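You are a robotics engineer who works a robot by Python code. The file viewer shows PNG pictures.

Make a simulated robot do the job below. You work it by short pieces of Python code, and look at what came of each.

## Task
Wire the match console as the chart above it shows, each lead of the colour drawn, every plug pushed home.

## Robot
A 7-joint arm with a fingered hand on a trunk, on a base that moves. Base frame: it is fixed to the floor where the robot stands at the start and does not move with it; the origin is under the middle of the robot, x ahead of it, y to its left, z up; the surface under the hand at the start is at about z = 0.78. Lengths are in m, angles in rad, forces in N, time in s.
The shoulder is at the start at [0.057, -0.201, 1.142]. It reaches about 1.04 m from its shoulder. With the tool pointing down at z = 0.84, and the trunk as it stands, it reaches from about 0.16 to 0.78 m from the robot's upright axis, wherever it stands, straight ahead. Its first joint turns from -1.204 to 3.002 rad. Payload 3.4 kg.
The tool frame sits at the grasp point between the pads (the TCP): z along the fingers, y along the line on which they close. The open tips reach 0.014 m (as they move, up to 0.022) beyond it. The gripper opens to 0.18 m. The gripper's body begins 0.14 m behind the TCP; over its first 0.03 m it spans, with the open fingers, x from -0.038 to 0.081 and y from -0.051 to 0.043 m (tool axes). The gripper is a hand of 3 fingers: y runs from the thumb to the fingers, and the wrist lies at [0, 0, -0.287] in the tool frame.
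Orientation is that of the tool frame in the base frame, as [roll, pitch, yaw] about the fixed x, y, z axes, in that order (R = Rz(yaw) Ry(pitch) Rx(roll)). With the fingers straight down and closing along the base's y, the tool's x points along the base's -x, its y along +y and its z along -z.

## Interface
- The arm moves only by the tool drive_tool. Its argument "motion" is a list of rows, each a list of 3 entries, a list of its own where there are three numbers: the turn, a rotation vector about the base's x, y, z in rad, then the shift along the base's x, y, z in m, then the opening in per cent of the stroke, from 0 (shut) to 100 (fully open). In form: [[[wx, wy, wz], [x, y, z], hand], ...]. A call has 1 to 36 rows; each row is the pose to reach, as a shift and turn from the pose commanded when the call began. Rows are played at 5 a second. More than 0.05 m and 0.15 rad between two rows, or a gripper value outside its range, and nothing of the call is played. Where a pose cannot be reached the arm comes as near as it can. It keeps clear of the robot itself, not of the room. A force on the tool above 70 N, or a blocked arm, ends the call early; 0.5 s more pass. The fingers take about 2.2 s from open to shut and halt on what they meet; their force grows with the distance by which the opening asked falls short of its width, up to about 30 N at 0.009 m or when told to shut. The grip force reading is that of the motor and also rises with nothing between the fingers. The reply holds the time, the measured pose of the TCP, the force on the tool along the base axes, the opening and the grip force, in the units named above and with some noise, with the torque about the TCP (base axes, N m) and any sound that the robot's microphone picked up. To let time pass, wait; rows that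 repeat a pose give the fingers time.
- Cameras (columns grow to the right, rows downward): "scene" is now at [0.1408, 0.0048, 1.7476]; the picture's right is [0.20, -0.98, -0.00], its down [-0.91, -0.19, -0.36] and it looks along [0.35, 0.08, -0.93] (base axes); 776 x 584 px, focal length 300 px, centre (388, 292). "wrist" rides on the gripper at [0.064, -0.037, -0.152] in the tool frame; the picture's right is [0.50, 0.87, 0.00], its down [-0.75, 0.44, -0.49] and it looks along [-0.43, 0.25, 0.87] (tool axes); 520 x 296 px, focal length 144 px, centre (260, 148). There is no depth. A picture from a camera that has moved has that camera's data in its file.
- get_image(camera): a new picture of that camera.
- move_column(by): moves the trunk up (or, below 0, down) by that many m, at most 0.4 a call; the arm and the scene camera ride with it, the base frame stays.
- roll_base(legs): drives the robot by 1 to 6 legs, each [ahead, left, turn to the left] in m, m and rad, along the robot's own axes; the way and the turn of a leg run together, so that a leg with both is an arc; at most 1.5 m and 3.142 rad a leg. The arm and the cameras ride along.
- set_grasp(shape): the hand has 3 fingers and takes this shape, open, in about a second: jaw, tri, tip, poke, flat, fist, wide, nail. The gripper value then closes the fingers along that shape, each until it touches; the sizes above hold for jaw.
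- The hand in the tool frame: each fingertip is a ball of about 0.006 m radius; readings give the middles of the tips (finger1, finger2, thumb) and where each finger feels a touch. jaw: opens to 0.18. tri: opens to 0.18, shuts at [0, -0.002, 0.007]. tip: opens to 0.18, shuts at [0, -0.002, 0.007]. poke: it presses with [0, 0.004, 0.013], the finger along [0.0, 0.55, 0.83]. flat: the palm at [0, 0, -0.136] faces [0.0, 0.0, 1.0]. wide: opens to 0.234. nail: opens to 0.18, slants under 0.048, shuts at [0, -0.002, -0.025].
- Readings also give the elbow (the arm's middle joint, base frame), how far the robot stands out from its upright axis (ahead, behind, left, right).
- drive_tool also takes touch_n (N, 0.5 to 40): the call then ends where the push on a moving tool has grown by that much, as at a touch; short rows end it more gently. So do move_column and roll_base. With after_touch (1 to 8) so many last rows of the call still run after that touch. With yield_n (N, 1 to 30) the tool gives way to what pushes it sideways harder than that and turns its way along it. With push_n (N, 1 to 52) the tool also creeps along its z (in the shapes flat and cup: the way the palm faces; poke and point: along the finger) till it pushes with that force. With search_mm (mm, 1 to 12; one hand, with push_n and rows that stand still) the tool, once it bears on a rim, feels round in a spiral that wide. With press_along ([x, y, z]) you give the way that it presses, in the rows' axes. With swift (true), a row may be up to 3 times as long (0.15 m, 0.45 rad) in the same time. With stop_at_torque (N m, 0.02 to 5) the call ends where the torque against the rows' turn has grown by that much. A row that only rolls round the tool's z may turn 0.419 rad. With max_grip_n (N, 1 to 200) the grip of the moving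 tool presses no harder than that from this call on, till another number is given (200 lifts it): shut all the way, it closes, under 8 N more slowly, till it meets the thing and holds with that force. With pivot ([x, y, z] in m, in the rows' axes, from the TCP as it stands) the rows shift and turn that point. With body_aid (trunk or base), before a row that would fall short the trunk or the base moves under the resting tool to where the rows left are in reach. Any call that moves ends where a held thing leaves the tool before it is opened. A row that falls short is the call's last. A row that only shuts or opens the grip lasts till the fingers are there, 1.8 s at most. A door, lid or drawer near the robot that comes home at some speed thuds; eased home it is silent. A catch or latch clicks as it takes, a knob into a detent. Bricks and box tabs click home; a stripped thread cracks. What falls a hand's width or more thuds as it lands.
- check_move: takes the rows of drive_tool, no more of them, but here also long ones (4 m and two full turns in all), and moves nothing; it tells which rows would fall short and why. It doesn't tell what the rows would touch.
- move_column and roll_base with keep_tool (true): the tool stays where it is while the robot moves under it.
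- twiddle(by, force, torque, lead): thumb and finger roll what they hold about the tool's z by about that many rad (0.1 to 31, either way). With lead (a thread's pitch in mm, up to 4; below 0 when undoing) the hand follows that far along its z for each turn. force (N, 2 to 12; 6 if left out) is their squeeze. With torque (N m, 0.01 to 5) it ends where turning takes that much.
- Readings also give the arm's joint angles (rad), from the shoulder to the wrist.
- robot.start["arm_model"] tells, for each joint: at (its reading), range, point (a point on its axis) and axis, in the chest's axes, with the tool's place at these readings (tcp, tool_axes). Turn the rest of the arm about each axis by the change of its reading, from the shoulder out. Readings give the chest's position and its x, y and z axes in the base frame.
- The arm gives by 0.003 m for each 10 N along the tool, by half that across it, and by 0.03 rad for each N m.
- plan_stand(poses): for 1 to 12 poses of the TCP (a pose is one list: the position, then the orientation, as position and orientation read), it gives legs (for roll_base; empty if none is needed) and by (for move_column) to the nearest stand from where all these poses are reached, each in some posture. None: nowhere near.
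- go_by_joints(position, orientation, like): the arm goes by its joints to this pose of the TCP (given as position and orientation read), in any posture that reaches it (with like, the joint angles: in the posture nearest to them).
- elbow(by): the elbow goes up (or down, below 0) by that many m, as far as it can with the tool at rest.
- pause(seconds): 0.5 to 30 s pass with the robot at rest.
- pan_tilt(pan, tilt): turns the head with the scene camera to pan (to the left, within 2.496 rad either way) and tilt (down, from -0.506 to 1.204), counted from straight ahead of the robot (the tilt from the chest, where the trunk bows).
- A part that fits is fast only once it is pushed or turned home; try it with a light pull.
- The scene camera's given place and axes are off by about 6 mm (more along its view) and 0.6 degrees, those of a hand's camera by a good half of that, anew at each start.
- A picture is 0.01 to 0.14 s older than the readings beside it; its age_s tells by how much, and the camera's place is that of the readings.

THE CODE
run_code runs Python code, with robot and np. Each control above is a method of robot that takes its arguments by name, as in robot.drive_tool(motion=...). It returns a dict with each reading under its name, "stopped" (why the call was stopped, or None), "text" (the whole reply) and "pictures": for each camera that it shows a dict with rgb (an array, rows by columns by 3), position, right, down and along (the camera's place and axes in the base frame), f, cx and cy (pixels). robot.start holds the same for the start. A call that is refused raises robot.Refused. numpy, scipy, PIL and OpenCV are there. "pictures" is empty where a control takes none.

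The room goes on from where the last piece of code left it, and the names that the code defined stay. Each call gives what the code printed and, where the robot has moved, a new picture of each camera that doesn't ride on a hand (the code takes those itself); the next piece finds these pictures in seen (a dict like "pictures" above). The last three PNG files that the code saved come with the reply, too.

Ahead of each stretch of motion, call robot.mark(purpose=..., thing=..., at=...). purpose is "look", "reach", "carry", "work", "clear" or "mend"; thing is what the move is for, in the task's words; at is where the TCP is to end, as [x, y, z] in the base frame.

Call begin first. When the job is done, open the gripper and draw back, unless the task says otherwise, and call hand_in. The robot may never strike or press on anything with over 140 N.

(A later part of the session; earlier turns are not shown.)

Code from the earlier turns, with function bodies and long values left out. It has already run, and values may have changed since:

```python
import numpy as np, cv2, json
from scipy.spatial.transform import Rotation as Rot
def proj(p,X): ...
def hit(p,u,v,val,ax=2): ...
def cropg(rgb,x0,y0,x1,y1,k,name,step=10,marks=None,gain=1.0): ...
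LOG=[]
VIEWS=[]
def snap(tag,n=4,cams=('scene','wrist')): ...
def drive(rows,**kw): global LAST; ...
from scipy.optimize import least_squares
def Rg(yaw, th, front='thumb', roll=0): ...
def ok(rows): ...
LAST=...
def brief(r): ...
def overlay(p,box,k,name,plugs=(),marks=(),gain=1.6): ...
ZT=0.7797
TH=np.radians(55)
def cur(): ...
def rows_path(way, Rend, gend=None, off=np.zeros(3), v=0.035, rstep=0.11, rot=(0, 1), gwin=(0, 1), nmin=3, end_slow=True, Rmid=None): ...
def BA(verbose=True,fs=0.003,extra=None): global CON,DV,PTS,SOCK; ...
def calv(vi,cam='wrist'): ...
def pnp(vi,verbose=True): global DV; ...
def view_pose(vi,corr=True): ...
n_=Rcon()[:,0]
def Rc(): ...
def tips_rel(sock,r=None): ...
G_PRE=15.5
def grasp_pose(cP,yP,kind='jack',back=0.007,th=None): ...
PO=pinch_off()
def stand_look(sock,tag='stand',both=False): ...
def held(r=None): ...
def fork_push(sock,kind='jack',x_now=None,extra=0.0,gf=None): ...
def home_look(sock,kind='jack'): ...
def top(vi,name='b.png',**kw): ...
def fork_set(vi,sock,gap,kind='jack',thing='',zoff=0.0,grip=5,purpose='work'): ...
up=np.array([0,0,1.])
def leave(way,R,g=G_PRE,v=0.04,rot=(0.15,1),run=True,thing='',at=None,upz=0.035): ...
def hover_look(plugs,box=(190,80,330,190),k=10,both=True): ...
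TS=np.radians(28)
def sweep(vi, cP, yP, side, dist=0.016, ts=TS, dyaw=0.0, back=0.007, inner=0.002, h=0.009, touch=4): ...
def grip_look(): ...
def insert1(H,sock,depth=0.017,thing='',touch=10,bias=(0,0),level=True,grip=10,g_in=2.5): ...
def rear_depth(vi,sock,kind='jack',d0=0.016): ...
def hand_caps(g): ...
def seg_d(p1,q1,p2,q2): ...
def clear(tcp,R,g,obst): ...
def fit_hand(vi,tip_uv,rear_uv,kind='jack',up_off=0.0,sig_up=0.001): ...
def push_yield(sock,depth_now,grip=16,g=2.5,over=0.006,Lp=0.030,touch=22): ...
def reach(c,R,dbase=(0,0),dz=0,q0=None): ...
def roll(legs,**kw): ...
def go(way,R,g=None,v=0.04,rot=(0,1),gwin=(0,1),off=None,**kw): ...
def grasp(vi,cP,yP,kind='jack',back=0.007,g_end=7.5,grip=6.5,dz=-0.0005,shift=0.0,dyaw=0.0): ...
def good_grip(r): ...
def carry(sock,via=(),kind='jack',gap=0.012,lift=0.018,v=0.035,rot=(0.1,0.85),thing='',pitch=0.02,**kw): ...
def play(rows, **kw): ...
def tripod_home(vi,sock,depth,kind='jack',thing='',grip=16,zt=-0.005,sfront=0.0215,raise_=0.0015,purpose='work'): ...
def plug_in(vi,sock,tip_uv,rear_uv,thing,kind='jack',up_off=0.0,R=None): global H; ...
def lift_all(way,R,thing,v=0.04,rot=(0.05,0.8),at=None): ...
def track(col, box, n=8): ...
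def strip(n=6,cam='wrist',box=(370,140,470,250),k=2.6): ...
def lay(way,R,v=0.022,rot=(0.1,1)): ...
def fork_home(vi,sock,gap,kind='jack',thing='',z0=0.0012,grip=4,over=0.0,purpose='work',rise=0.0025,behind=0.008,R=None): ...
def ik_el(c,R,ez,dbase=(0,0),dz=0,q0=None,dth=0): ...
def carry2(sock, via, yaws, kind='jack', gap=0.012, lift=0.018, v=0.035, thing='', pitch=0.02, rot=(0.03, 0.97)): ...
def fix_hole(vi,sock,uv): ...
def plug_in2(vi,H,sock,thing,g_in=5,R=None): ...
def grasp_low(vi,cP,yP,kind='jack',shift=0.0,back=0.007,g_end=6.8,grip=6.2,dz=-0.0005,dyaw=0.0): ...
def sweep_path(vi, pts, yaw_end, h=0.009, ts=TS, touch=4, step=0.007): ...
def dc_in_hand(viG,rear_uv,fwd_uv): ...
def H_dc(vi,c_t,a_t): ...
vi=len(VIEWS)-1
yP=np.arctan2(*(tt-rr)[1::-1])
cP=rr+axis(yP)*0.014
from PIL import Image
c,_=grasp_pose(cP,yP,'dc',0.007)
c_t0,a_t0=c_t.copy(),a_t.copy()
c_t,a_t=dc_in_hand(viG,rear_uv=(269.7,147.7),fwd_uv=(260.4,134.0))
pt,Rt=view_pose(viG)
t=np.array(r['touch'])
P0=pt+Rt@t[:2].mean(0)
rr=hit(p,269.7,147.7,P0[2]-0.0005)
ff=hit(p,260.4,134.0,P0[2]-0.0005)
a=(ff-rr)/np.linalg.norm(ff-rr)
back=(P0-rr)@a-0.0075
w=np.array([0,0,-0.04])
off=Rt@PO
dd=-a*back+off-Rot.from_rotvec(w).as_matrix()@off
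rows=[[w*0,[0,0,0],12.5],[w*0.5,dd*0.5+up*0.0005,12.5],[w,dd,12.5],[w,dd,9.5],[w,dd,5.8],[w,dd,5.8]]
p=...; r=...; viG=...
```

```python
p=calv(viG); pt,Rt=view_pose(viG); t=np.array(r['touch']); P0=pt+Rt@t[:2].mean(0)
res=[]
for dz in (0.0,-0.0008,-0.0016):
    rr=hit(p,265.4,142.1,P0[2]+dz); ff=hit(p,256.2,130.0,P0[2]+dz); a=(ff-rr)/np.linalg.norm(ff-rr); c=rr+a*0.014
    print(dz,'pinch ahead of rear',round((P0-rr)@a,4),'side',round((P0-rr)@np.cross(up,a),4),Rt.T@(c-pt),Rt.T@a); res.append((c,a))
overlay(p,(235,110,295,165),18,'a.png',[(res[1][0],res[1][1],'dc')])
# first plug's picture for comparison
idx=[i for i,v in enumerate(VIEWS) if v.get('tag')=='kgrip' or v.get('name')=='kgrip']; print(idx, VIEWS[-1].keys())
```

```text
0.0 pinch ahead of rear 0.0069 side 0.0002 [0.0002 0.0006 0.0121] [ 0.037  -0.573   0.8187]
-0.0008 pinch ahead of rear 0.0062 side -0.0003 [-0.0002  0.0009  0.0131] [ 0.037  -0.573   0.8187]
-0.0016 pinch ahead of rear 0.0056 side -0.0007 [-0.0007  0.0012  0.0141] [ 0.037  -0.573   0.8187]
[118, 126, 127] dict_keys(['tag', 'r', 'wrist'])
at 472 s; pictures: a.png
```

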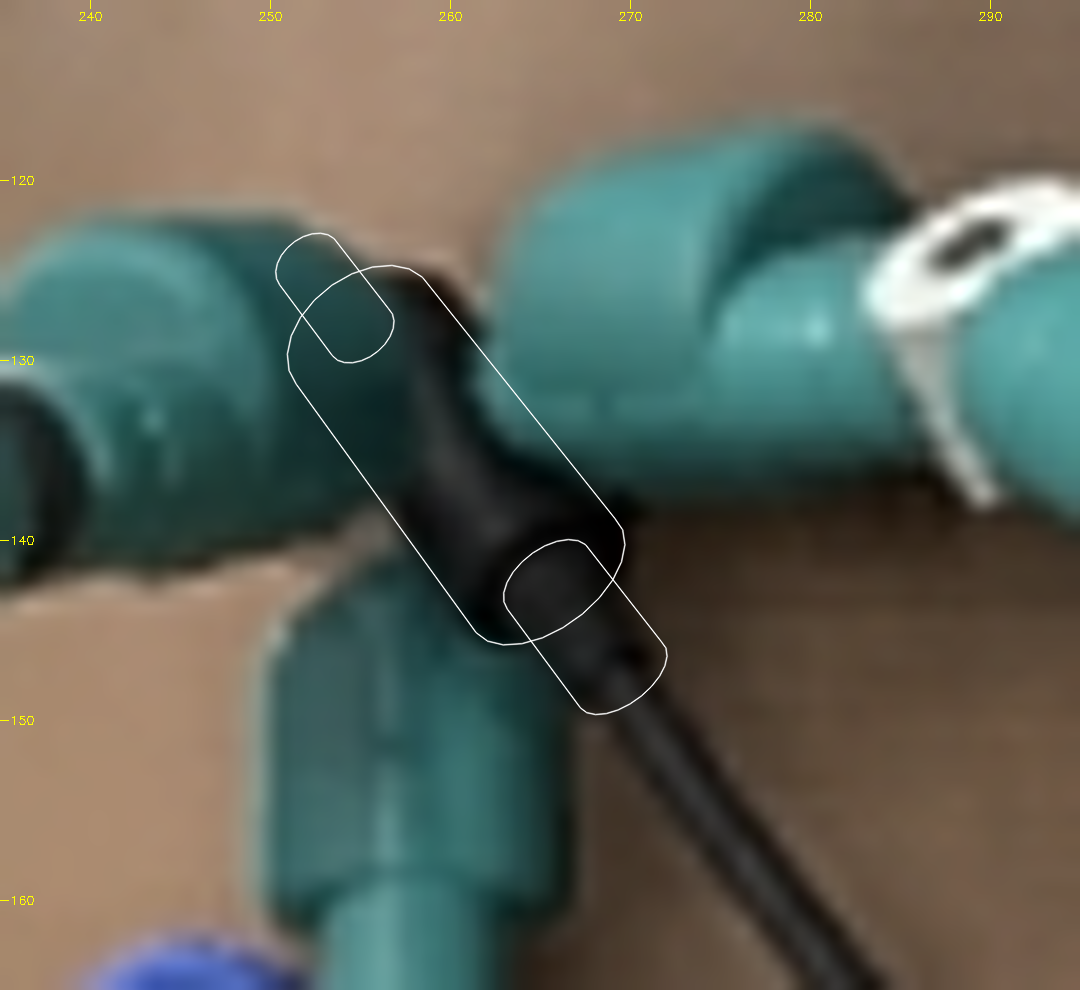

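```python
rr=hit(p,265.4,142.1,P0[2]-0.001); ff=hit(p,256.6,130.0,P0[2]-0.001); a=(ff-rr)/np.linalg.norm(ff-rr); c=rr+a*0.014
c_t,a_t=Rt.T@(c-pt),Rt.T@a; print(c_t,a_t)
v=snap('plan',3,cams=('wrist','scene')); vj=len(VIEWS)-1; top(vj,x0=0.86,h=0.66)
print({k:np.round(v,3).tolist() for k,v in SOCK.items()}); print(TH,TS,G_PRE,CON)
```

```text
[-0.0001  0.001   0.0134] [ 0.0571 -0.5724  0.818 ]
{'RL': [0.734, 0.486, 0.817], 'RB_OUT': [0.732, 0.374, 0.817], 'RB_IN': [0.73, 0.319, 0.817], 'C_RED': [0.728, 0.196, 0.817], 'C_PWR': [0.727, 0.136, 0.817], 'C_CLK': [0.725, 0.076, 0.817], 'C_STOP': [0.724, 0.016, 0.817], 'C_BLUE': [0.723, -0.044, 0.817], 'BB_IN': [0.72, -0.166, 0.817], 'BB_OUT': [0.719, -0.221, 0.817], 'BL': [0.717, -0.334, 0.817], 'PWR': [0.807, 0.415, 0.942], 'HORN': [0.804, 0.26, 0.942], 'CLK_OUT': [0.801, 0.125, 0.942], 'CLK_IN': [0.799, 0.045, 0.942], 'ST_IN': [0.796, -0.097, 0.942], 'ST_OUT': [0.795, -0.153, 0.942], 'RELAY': [0.792, -0.286, 0.942]}
0.9599310885968813 0.4886921905584123 15.5 [-0.0208  0.7236  0.8168  0.798   0.9417  0.7872]
at 472 s; pictures: b.png
```

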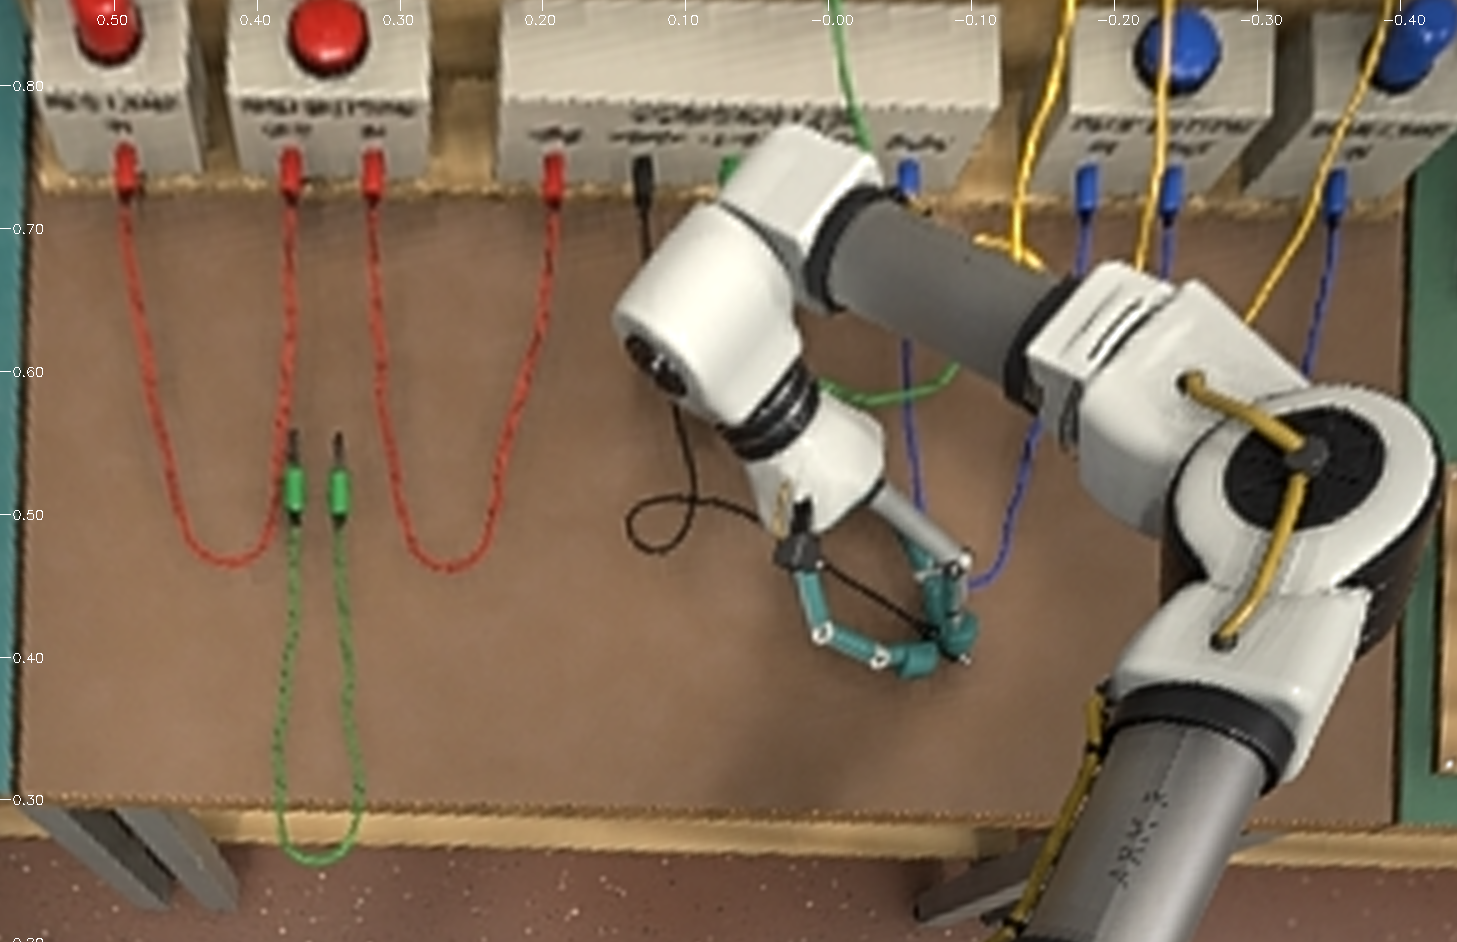

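```python
r=carry2('PWR',via=[[0.44,-0.04,0.90],[0.52,0.10,0.985],[0.63,0.30,0.995],[0.705,0.405,0.965]],yaws=[(0.5,-60)],kind='dc',thing='black lead to POWER UNIT OUT',rot=(0.03,0.85),v=0.036)
if r is not None:
    print(r.get('touch'),held(r))
    vi=stand_look('PWR',both=True); top(vi,x0=0.86,h=0.66)
```

```text
rows 28
t 478.3 pos [0.7619, 0.4151, 0.9517] F [0.1, 1.1, 0.5] T [0.03, -0.02, 0.1] w 0.0138 ff 6.1
  tips(tool) [[0.0118, 0.005, 0.0069], [-0.0111, 0.0048, 0.0067], [0.0011, -0.009, 0.005]] q [1.981, -0.059, -2.026, 1.129, -2.124, 0.995, 1.531]
  > touch: [[0.0065, 0.0049, 0.006], [-0.0071, 0.0055, 0.006], [-0.0004, -0.0038, 0.0085]]
[[0.0065, 0.0049, 0.006], [-0.0071, 0.0055, 0.006], [-0.0004, -0.0038, 0.0085]] True
129 wrist {}
no holes seen
at 480 s; pictures: scene, a.png, b.png
```

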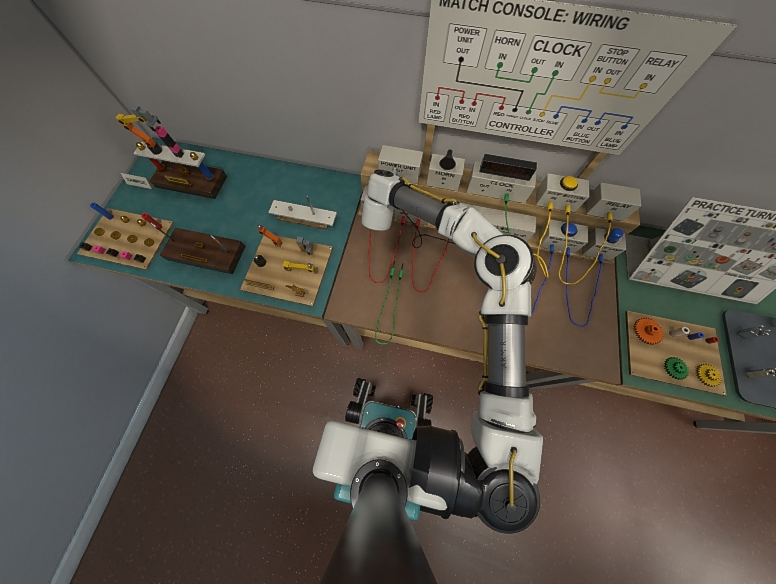

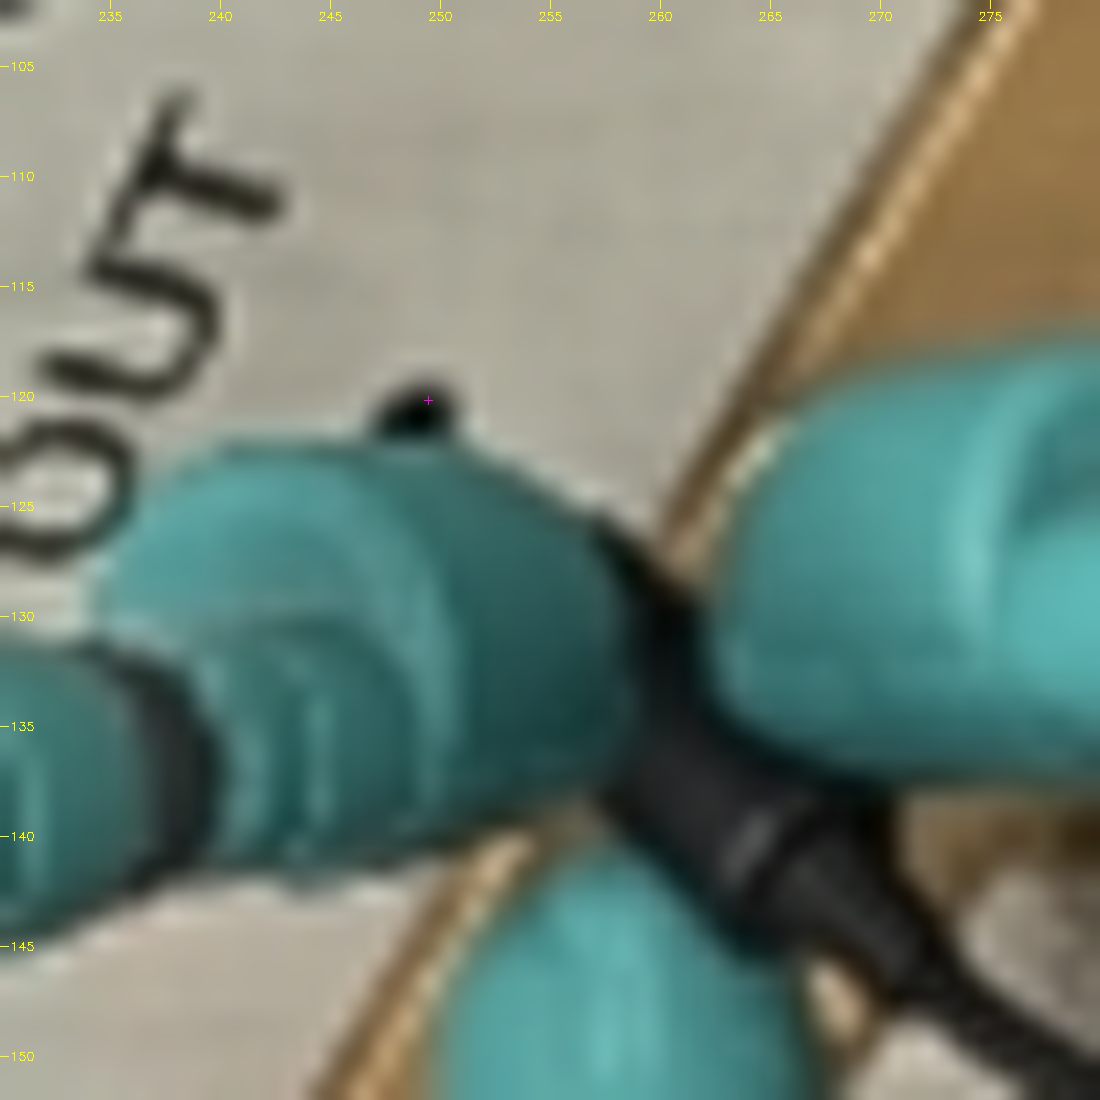

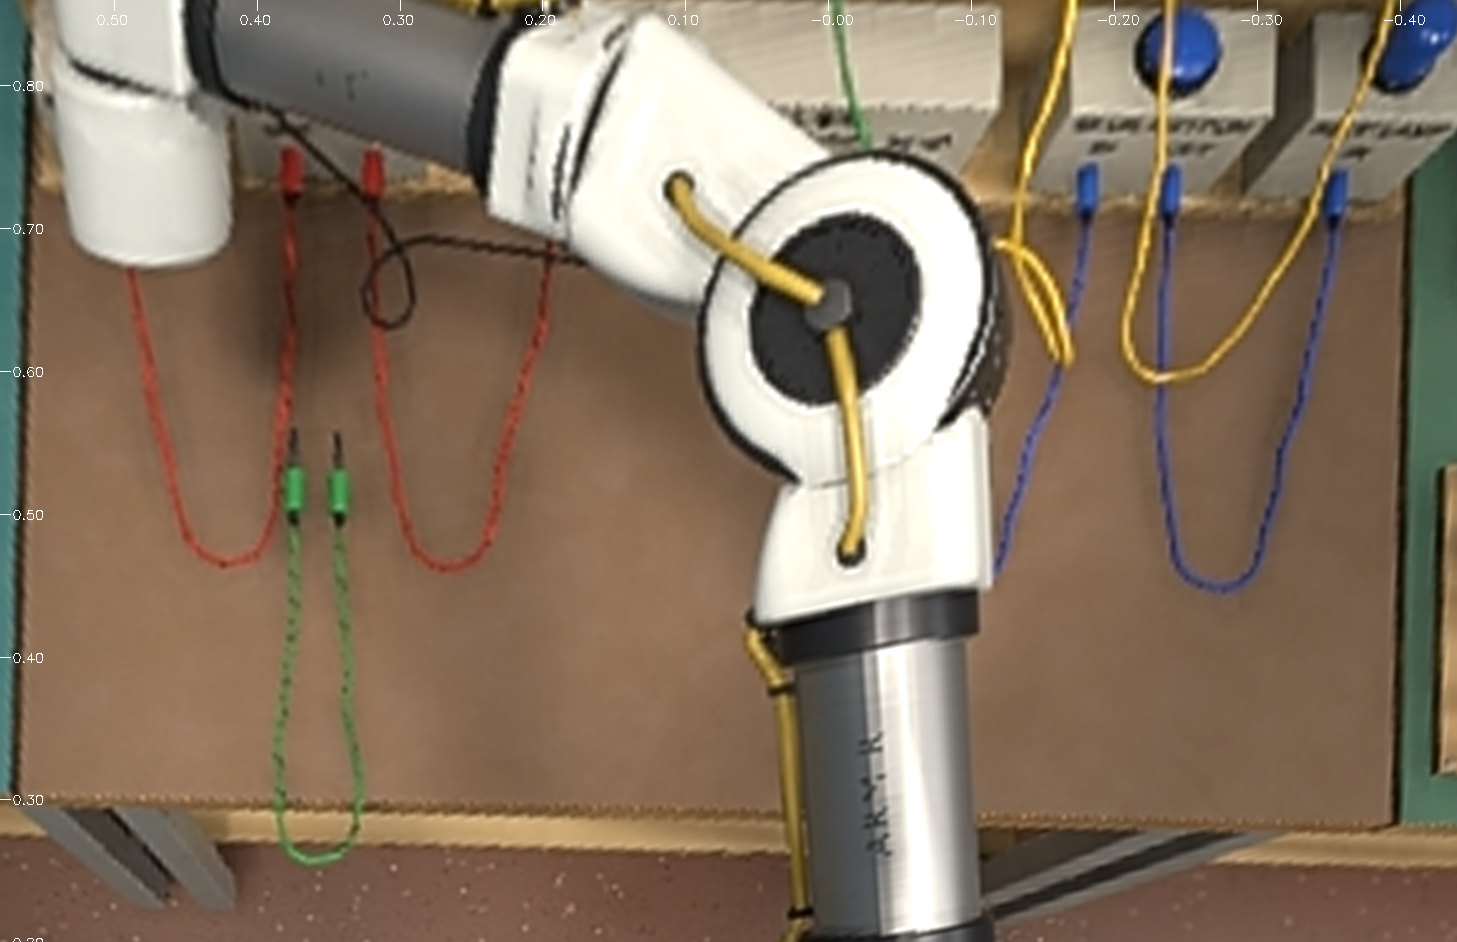

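```python
fix_hole(vi,'PWR',(248.8,121.0))
p=calv(vi); pt,Rt=view_pose(vi); t=np.array(LAST['touch']); P0t=t[:2].mean(0); print(P0t)
upt=-np.array([0,np.sin(TH),np.cos(TH)]); fw=np.array([0,-np.cos(TH),np.sin(TH)]); lf=np.cross(upt,fw)
def ray(uv): d=p['along']+p['right']*(uv[0]-p['cx'])/p['f']+p['down']*(uv[1]-p['cy'])/p['f']; return d/np.linalg.norm(d)
def model(x):
    a=fw*np.cos(x[3])*np.cos(x[4])+lf*np.sin(x[3])*np.cos(x[4])+upt*np.sin(x[4]); q=P0t+lf*x[1]+upt*x[2]; return q+a*x[0],a
def fdc(x,E,rear):
    c,a=model(x); C=pt+Rt@c; A=Rt@a; out=[]
    for uv in E:
        d=ray(uv); n=np.cross(d,A); n/=np.linalg.norm(n); out.append((abs((C-p['position'])@n)-0.0062)/0.0004)
    out+=list((proj(p,C-A*0.014)-rear)/0.4)
    out+=[x[1]/0.0005,(x[2]+0.0005)/0.0006,x[4]/0.04]
    return np.array(out)
E=[(257.6,125.6),(260.5,128.6),(257.5,138.7),(262,143.6)]
s=least_squares(fdc,[0.007,0,0,0,0],args=(E,np.array([266.9,141.9])),x_scale=[.001,.001,.001,.02,.02]); print(s.x,np.degrees(s.x[3:]),np.round(s.fun,1))
c_t2,a_t2=model(s.x); print(c_t2,a_t2,c_t,a_t)
H=H_dc(vi,c_t2,a_t2); print('tip - socket',np.round(Rc().T@(H['tip']-SOCK['PWR'])*1000,1),'axis',np.round(Rc().T@H['a'],3))
overlay(p,(235,110,285,160),21,'a.png',[(H['c'],H['a'],'dc')])
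Image.fromarray(np.clip(p['rgb']*1.3,0,255).astype(np.uint8)).resize((1560,888),Image.LANCZOS).save('b.png')
```

```text
hole off by [-0.69  0.81] px
[-0.0003  0.0052  0.006 ]
[ 0.0068 -0.0007 -0.001   0.0641 -0.0009] [ 3.6715 -0.0498] [ 0.1 -0.3 -0.7 -0.7  0.1 -0.1 -1.4 -0.9 -0. ]
[-0.0001  0.0021  0.0122] [-0.064  -0.5717  0.818 ] [-0.0001  0.001   0.0134] [ 0.0571 -0.5724  0.818 ]
tip - socket [-13.8   0.7   1.5] axis [0.998 0.064 0.021]
at 480 s; pictures: a.png, b.png
```

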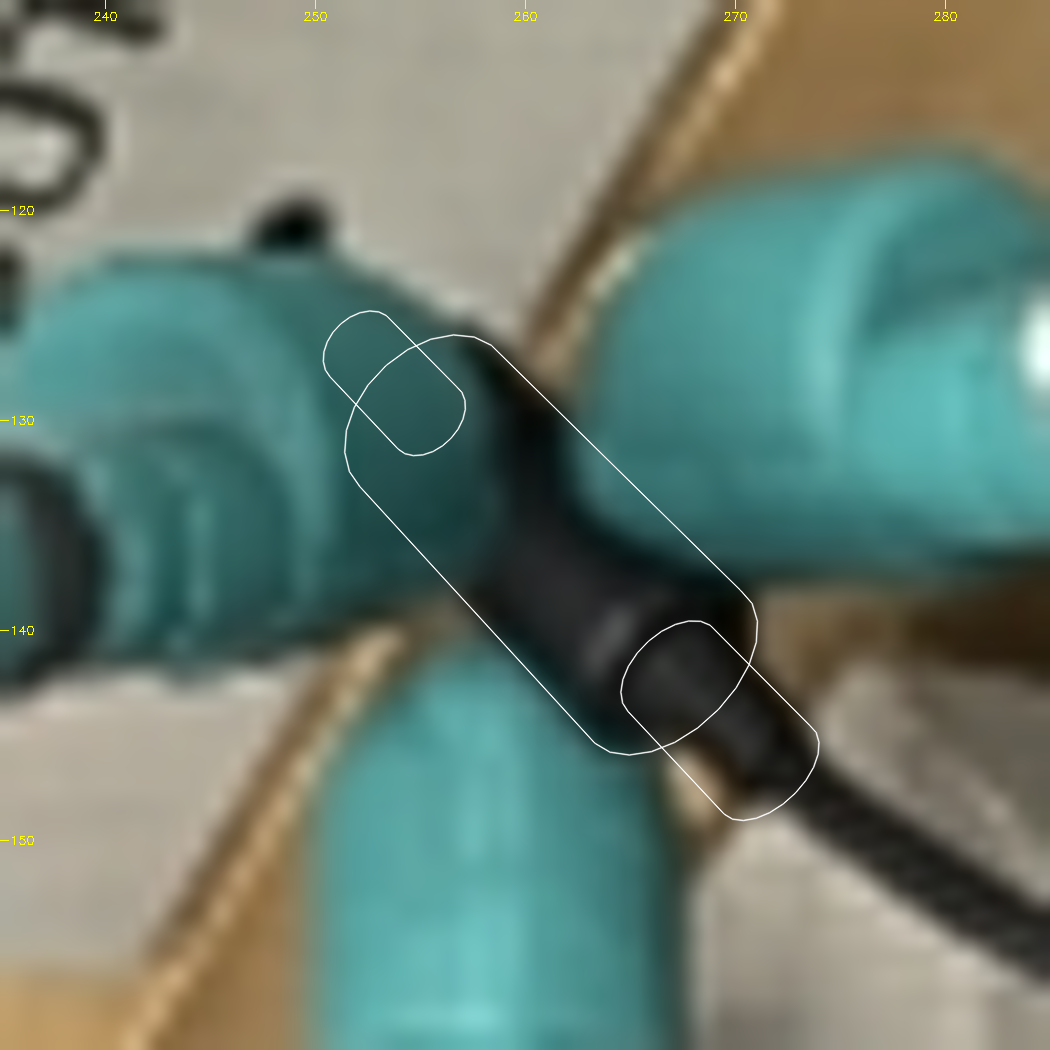

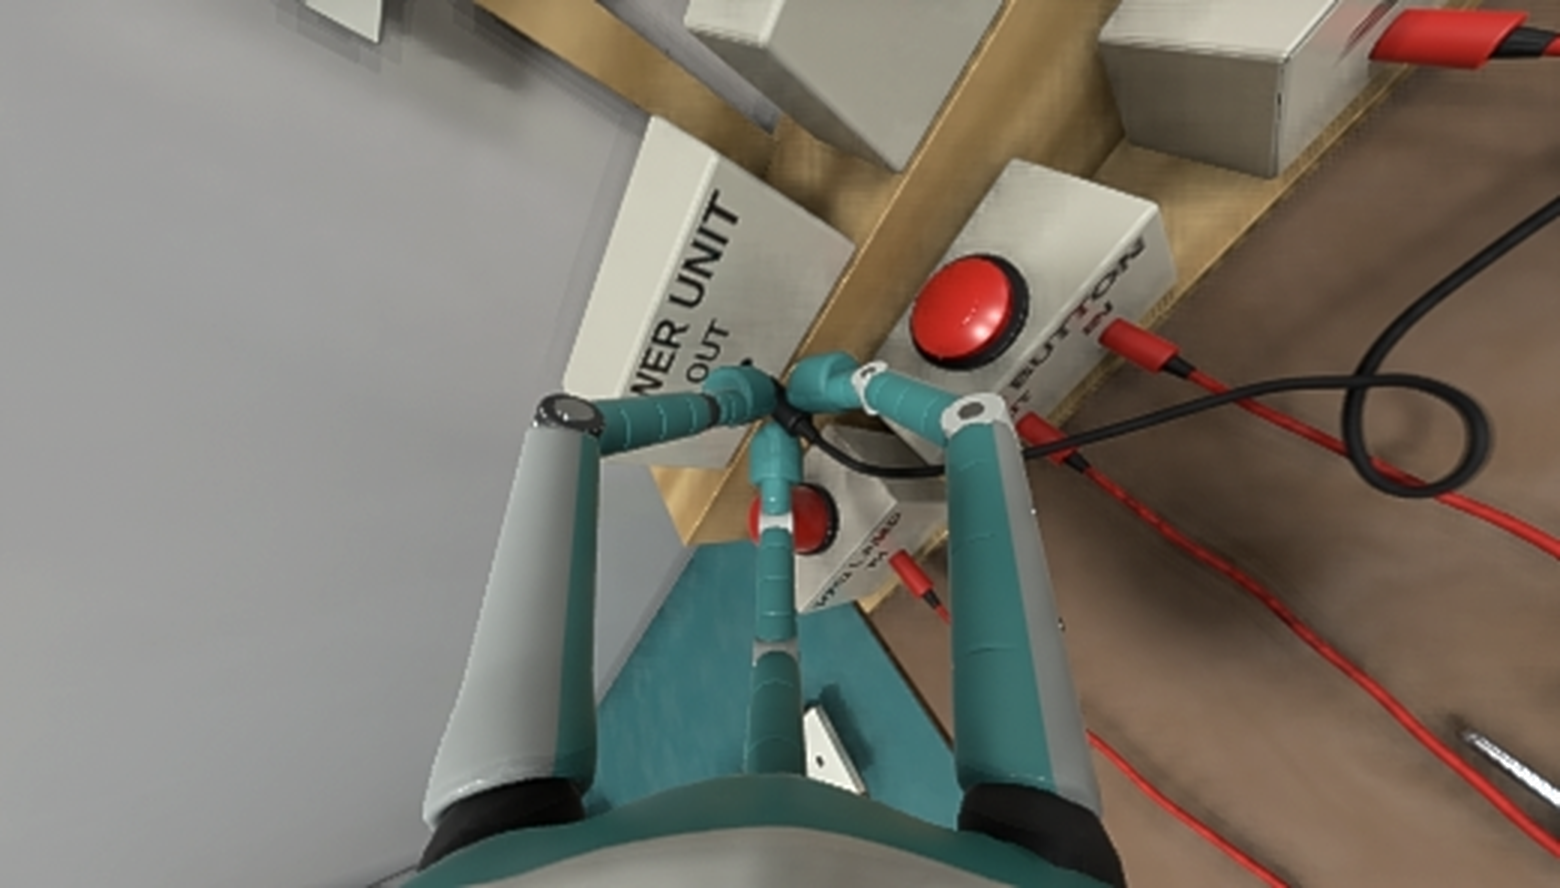

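```python
res=insert1(H,'PWR',depth=0.012,thing='black lead to POWER UNIT OUT',touch=4.5,grip=8,g_in=4)
vi,e2=res; print(LAST.get('touch'), np.round(tips_rel('PWR'),1).tolist())
p=calv(vi); pt,Rt=view_pose(vi)
overlay(p,(235,110,285,160),21,'a.png',[(SOCK['PWR']-n_*0.014,n_,'dc')])
```

```text
tip - socket [-13.8   0.7   1.5]
t 482.6 pos [0.7741, 0.4166, 0.9496] F [0.1, -0.2, 0.6] T [-0.03, -0.02, -0.02] w 0.0114 ff 7.9
  tips(tool) [[0.0101, 0.0012, 0.0055], [-0.0091, 0.0034, 0.0066], [-0.0006, -0.0043, 0.0034]] q [1.946, -0.113, -2.007, 0.995, -2.079, 1.03, 1.475]
  > touch: [[0.0072, 0.002, 0.0118], [-0.0068, 0.0063, 0.0118], -]
  > stopped in row 7: the force on the tool changed by as much as was asked; the commanded pose now lies on the row's line, as far along as the tool got
no holes seen
tip now [0.9 1.6 0.2]
[[0.0072, 0.002, 0.0118], [-0.0068, 0.0063, 0.0118], None] [[-29.6, -9.4, 3.7], [-28.7, 9.8, 1.4], [-27.5, 1.1, 9.5]]
at 483 s; pictures: scene, a.png
```

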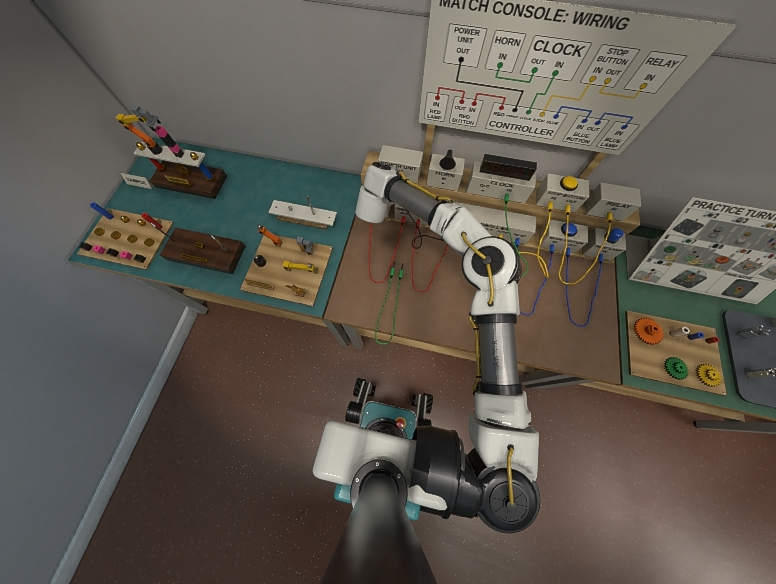

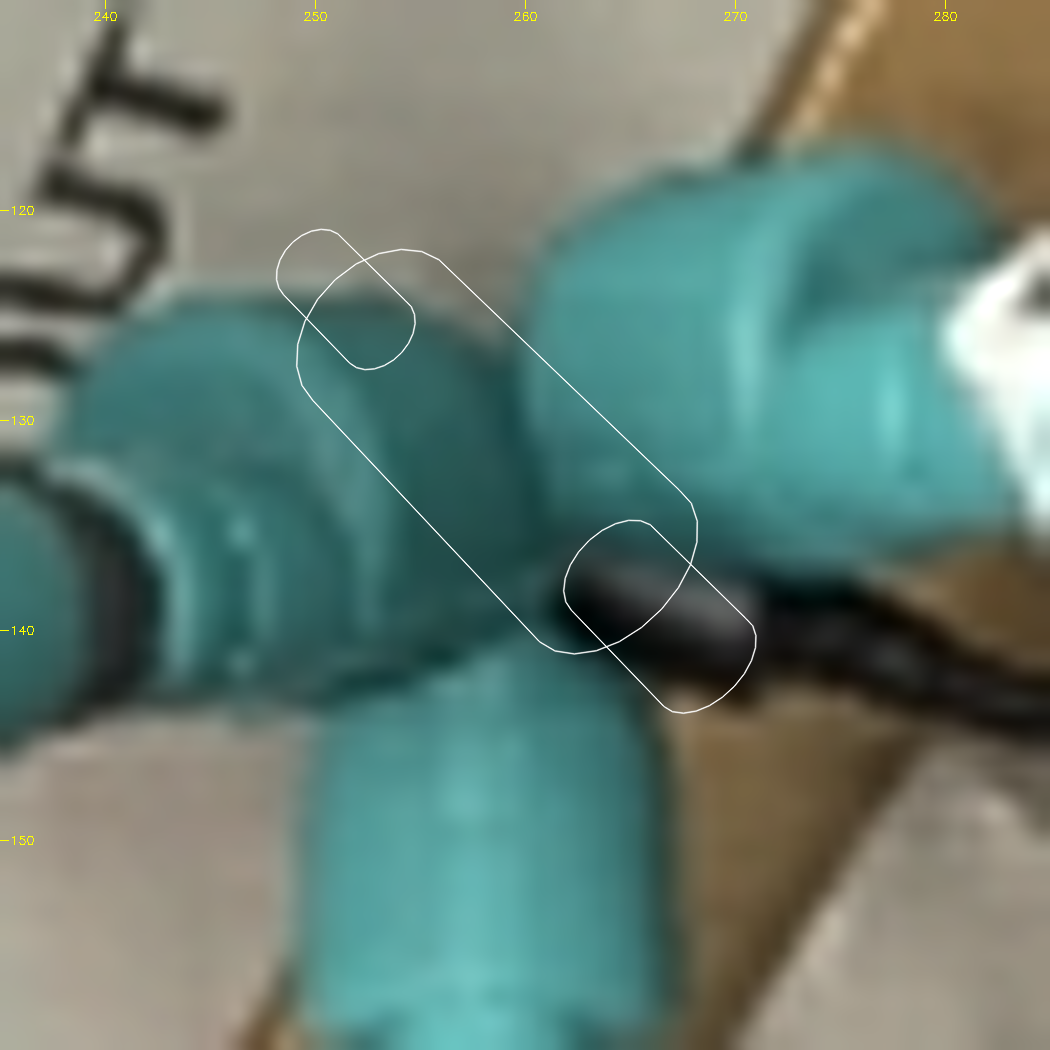

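```python
cropg(p['rgb'],215,100,315,175,12,'a.png',gain=1.7,step=5,marks=[proj(p,SOCK['PWR'])])
print(LOG[-1][0][5:8]); print(LOG[-1][2]['text'])
```

```text
[[[0.0004414308604268617, 0.021223155782493723, -0.06377586876736015], [0.0169525219491745, 0.001005718062820606, -0.000774545612779131], 5.8], [[0.0004414308604268617, 0.021223155782493723, -0.06377586876736015], [0.019951873231346957, 0.0009433330796078867, -0.000774545612779131], 4.0], [[0.0004414308604268617, 0.021223155782493723, -0.06377586876736015], [0.022951224513519407, 0.0008809480963951673, -0.000774545612779131], 4.0]]
t: 482.6
position: [0.7741, 0.4166, 0.9496]
orientation: [-2.183, 0.005, -1.659]
force: [0.1, -0.2, 0.6]
ft_torque: [-0.03, -0.02, -0.02]
gripper_width: 0.0114
finger_force: 7.9
shape: tip
fingertips: [[0.0101, 0.0012, 0.0055], [-0.0091, 0.0034, 0.0066], [-0.0006, -0.0043, 0.0034]]
touch: [[0.0072, 0.002, 0.0118], [-0.0068, 0.0063, 0.0118], -]
joint angles: [1.946, -0.113, -2.007, 0.995, -2.079, 1.03, 1.475]
elbow: [0.3555, 0.1516, 1.2368]
joints allow a turn about the tool's z of: [1.92, -4.538]
trunk travel left (down, up): [-0.26, 0.282]
robot x, y, heading: [-0.0664, 0.2871, -0.012]
stands out: [0.854, 0.281, 0.267, 0.27]
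chest position: [-0.0294, 0.2871, 1.154]
chest axes: [[0.9931, -0.0141, -0.1163], [0.0144, 0.9999, 0.0012], [0.1163, -0.0028, 0.9932]]
head pan, tilt: [0.204, 1.197]
stopped in row 7: the force on the tool changed by as much as was asked; the commanded pose now lies on the row's line, as far along as the tool got
at 483 s; pictures: a.png
```

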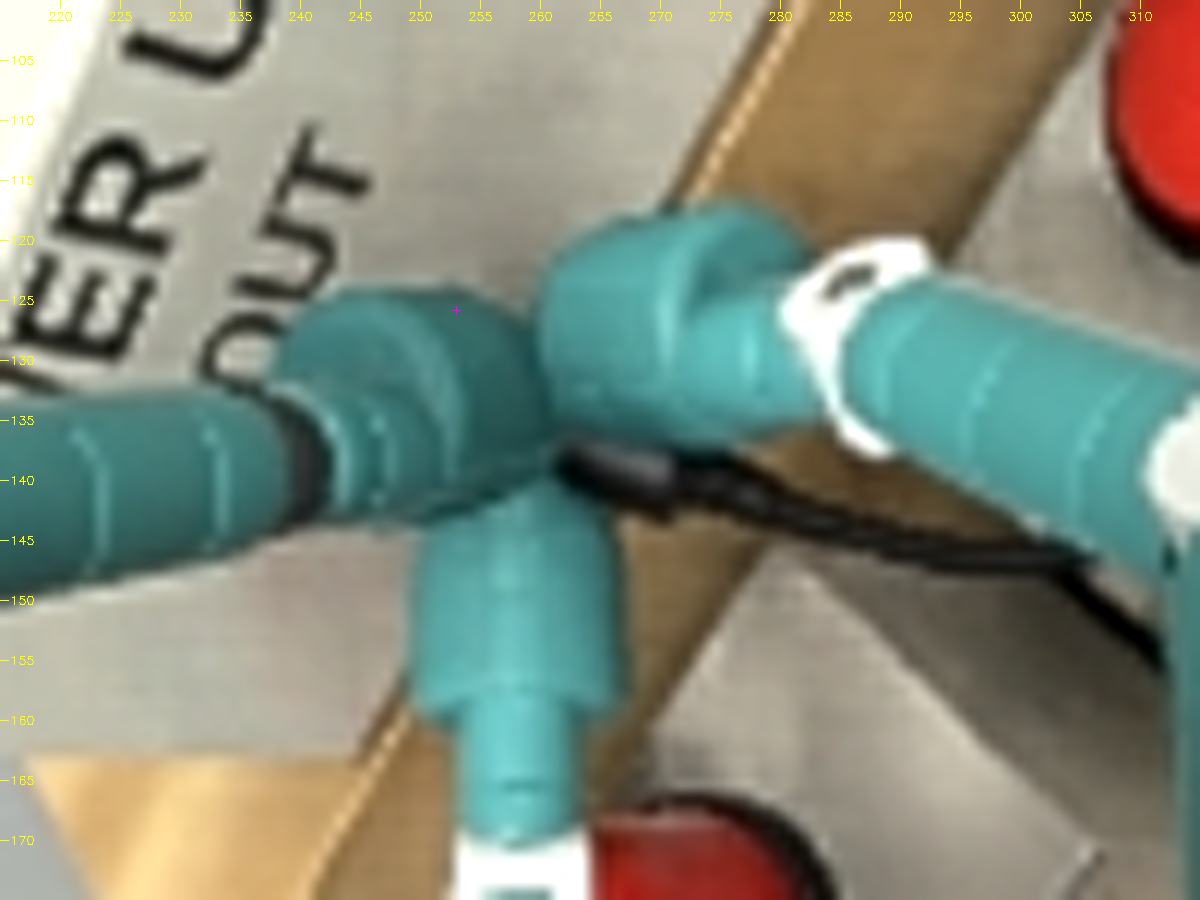

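```python
r0=robot.get_image(camera='wrist'); print(r0['touch'],r0['finger_force'],r0['fingertips'])
if r0['touch'] is not None and r0['touch'][0] is not None and r0['touch'][1] is not None:
    off=np.array([0,0.004,0.0118]); Rs=Rg(np.radians(12),np.radians(23)); goal=np.array([0.60,0.262,ZT+0.0085])
    p0,R0=cur(); c0=p0+R0@off
    rows=rows_path([c0+[-0.03,-0.002,0],[0.68,0.37,0.915],[0.615,0.285,0.845],goal+[0,0,0.012]],Rs,off=off,v=0.03,rot=(0.25,1.0)); print(len(rows))
    if ok(rows):
        robot.mark(purpose='mend',thing='black lead, second plug',at=list(map(float,goal-Rs@off)))
        r=play(rows); print(r.get('touch'))
        v=snap('lay',3,cams=('wrist','scene')); vi=len(VIEWS)-1; pnp(vi); p=calv(vi)
        cropg(p['rgb'],190,80,330,190,9,'a.png',gain=1.6,step=10); top(vi,x0=0.86,h=0.66)
```

```text
Traceback (most recent call last):
  File "code172", line 1, in <module>
    r0=robot.get_image(camera='wrist'); print(r0['touch'],r0['finger_force'],r0['fingertips'])
                                              ~~^^^^^^^^^
KeyError: 'touch'
at 483 s; pictures: none, as the robot has not moved
```

```python
print(r0['text'])
v=snap('chk',3,cams=('wrist','scene')); vi=len(VIEWS)-1; pnp(vi); p=calv(vi)
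Image.fromarray(np.clip(p['rgb']*1.3,0,255).astype(np.uint8)).resize((1560,888),Image.LANCZOS).save('a.png'); top(vi,x0=0.96,h=0.76)
```

```text
taken
131 wrist {}
no holes seen
at 483 s; pictures: a.png, b.png
```

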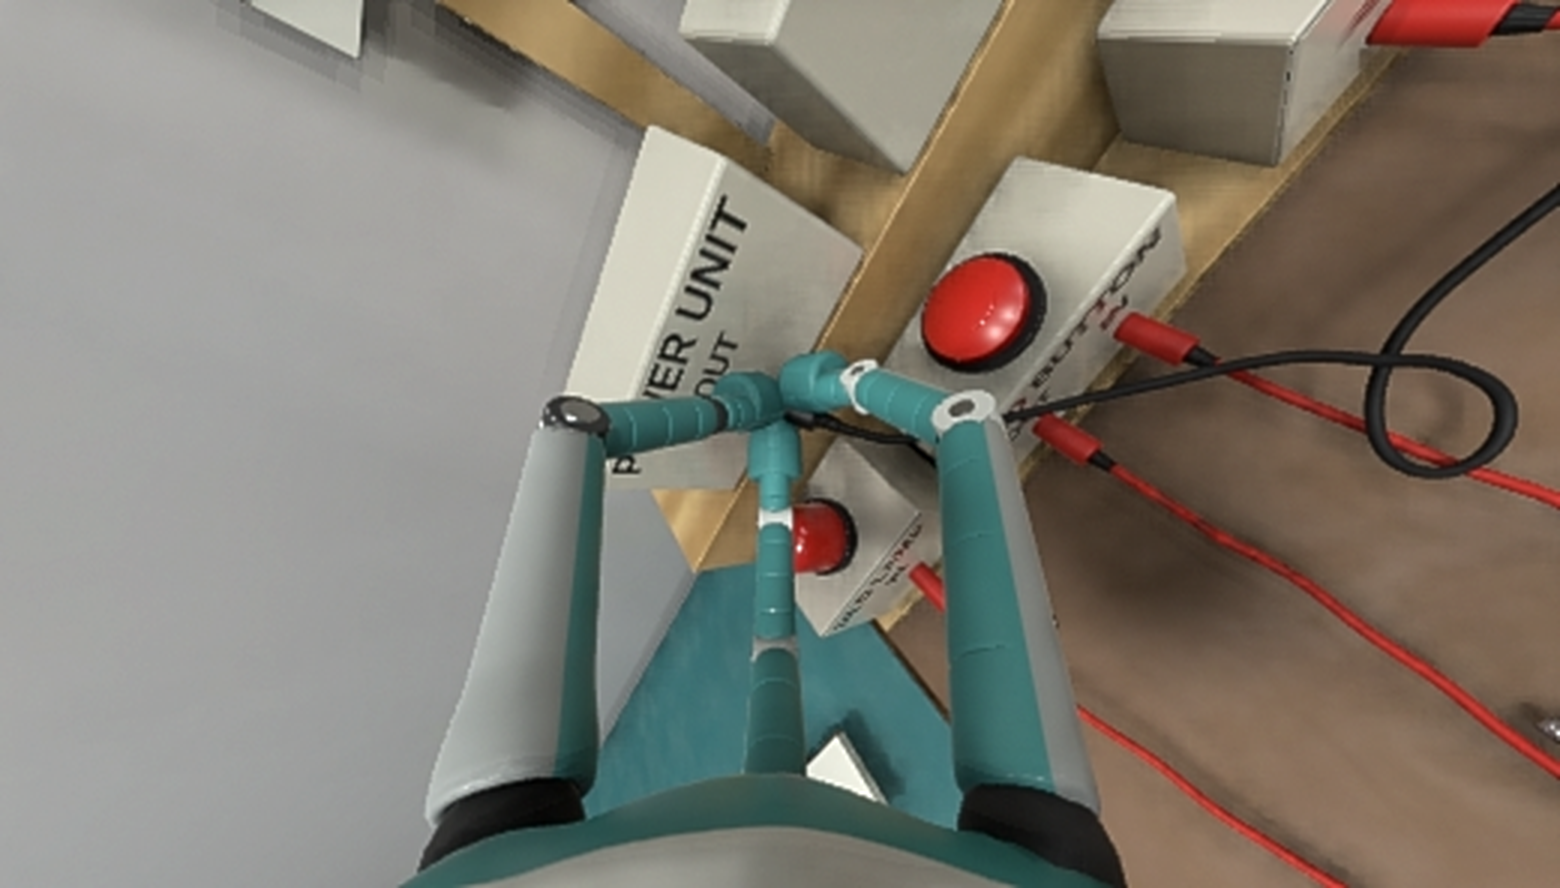

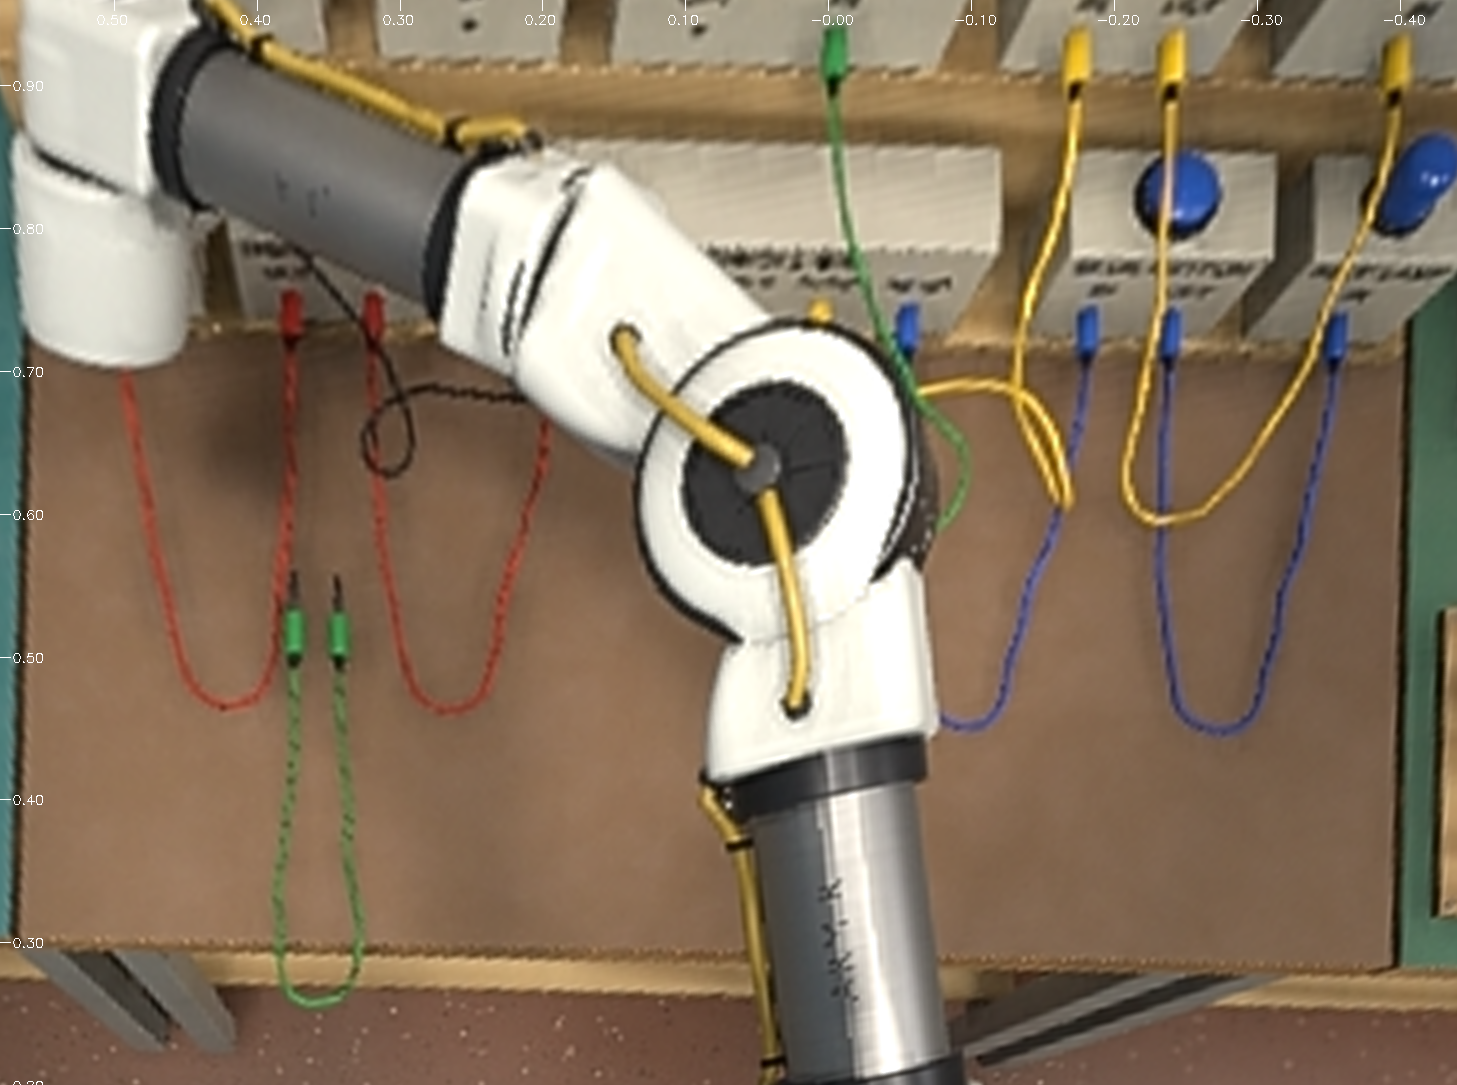

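```python
off=np.array([0,0.004,0.0118]); Rs=Rg(np.radians(12),np.radians(23)); goal=np.array([0.60,0.262,ZT+0.0085])
p0,R0=cur(); c0=p0+R0@off
rows=rows_path([c0+[-0.03,-0.002,0],[0.68,0.37,0.915],[0.615,0.285,0.845],goal+[0,0,0.012]],Rs,off=off,v=0.03,rot=(0.25,1.0)); print(len(rows))
if ok(rows):
    robot.mark(purpose='mend',thing='black lead, second plug',at=list(map(float,goal-Rs@off)))
    r=play(rows); print(r.get('touch'))
    v=snap('lay',3,cams=('wrist','scene')); vi=len(VIEWS)-1; pnp(vi); p=calv(vi)
    cropg(p['rgb'],190,80,330,190,9,'a.png',gain=1.6,step=10); top(vi,x0=0.86,h=0.66)
```

```text
13
t 485.8 pos [0.6001, 0.2637, 0.8128] F [0.1, -0.4, 0.3] T [-0.01, -0.01, 0.02] w 0.0111 ff 8.1
  tips(tool) [[0.0086, 0.0, 0.0067], [-0.0091, 0.0034, 0.0066], [-0.0006, -0.0043, 0.0034]] q [1.925, 0.417, -2.059, 1.538, -1.679, 0.942, 0.969]
  > touch: [[0.0053, 0.001, 0.0112], [-0.0056, 0.0059, 0.0121], -]
[[0.0053, 0.001, 0.0112], [-0.0056, 0.0059, 0.0121], None]
132 wrist {}
no holes seen
at 486 s; pictures: scene, a.png, b.png
```

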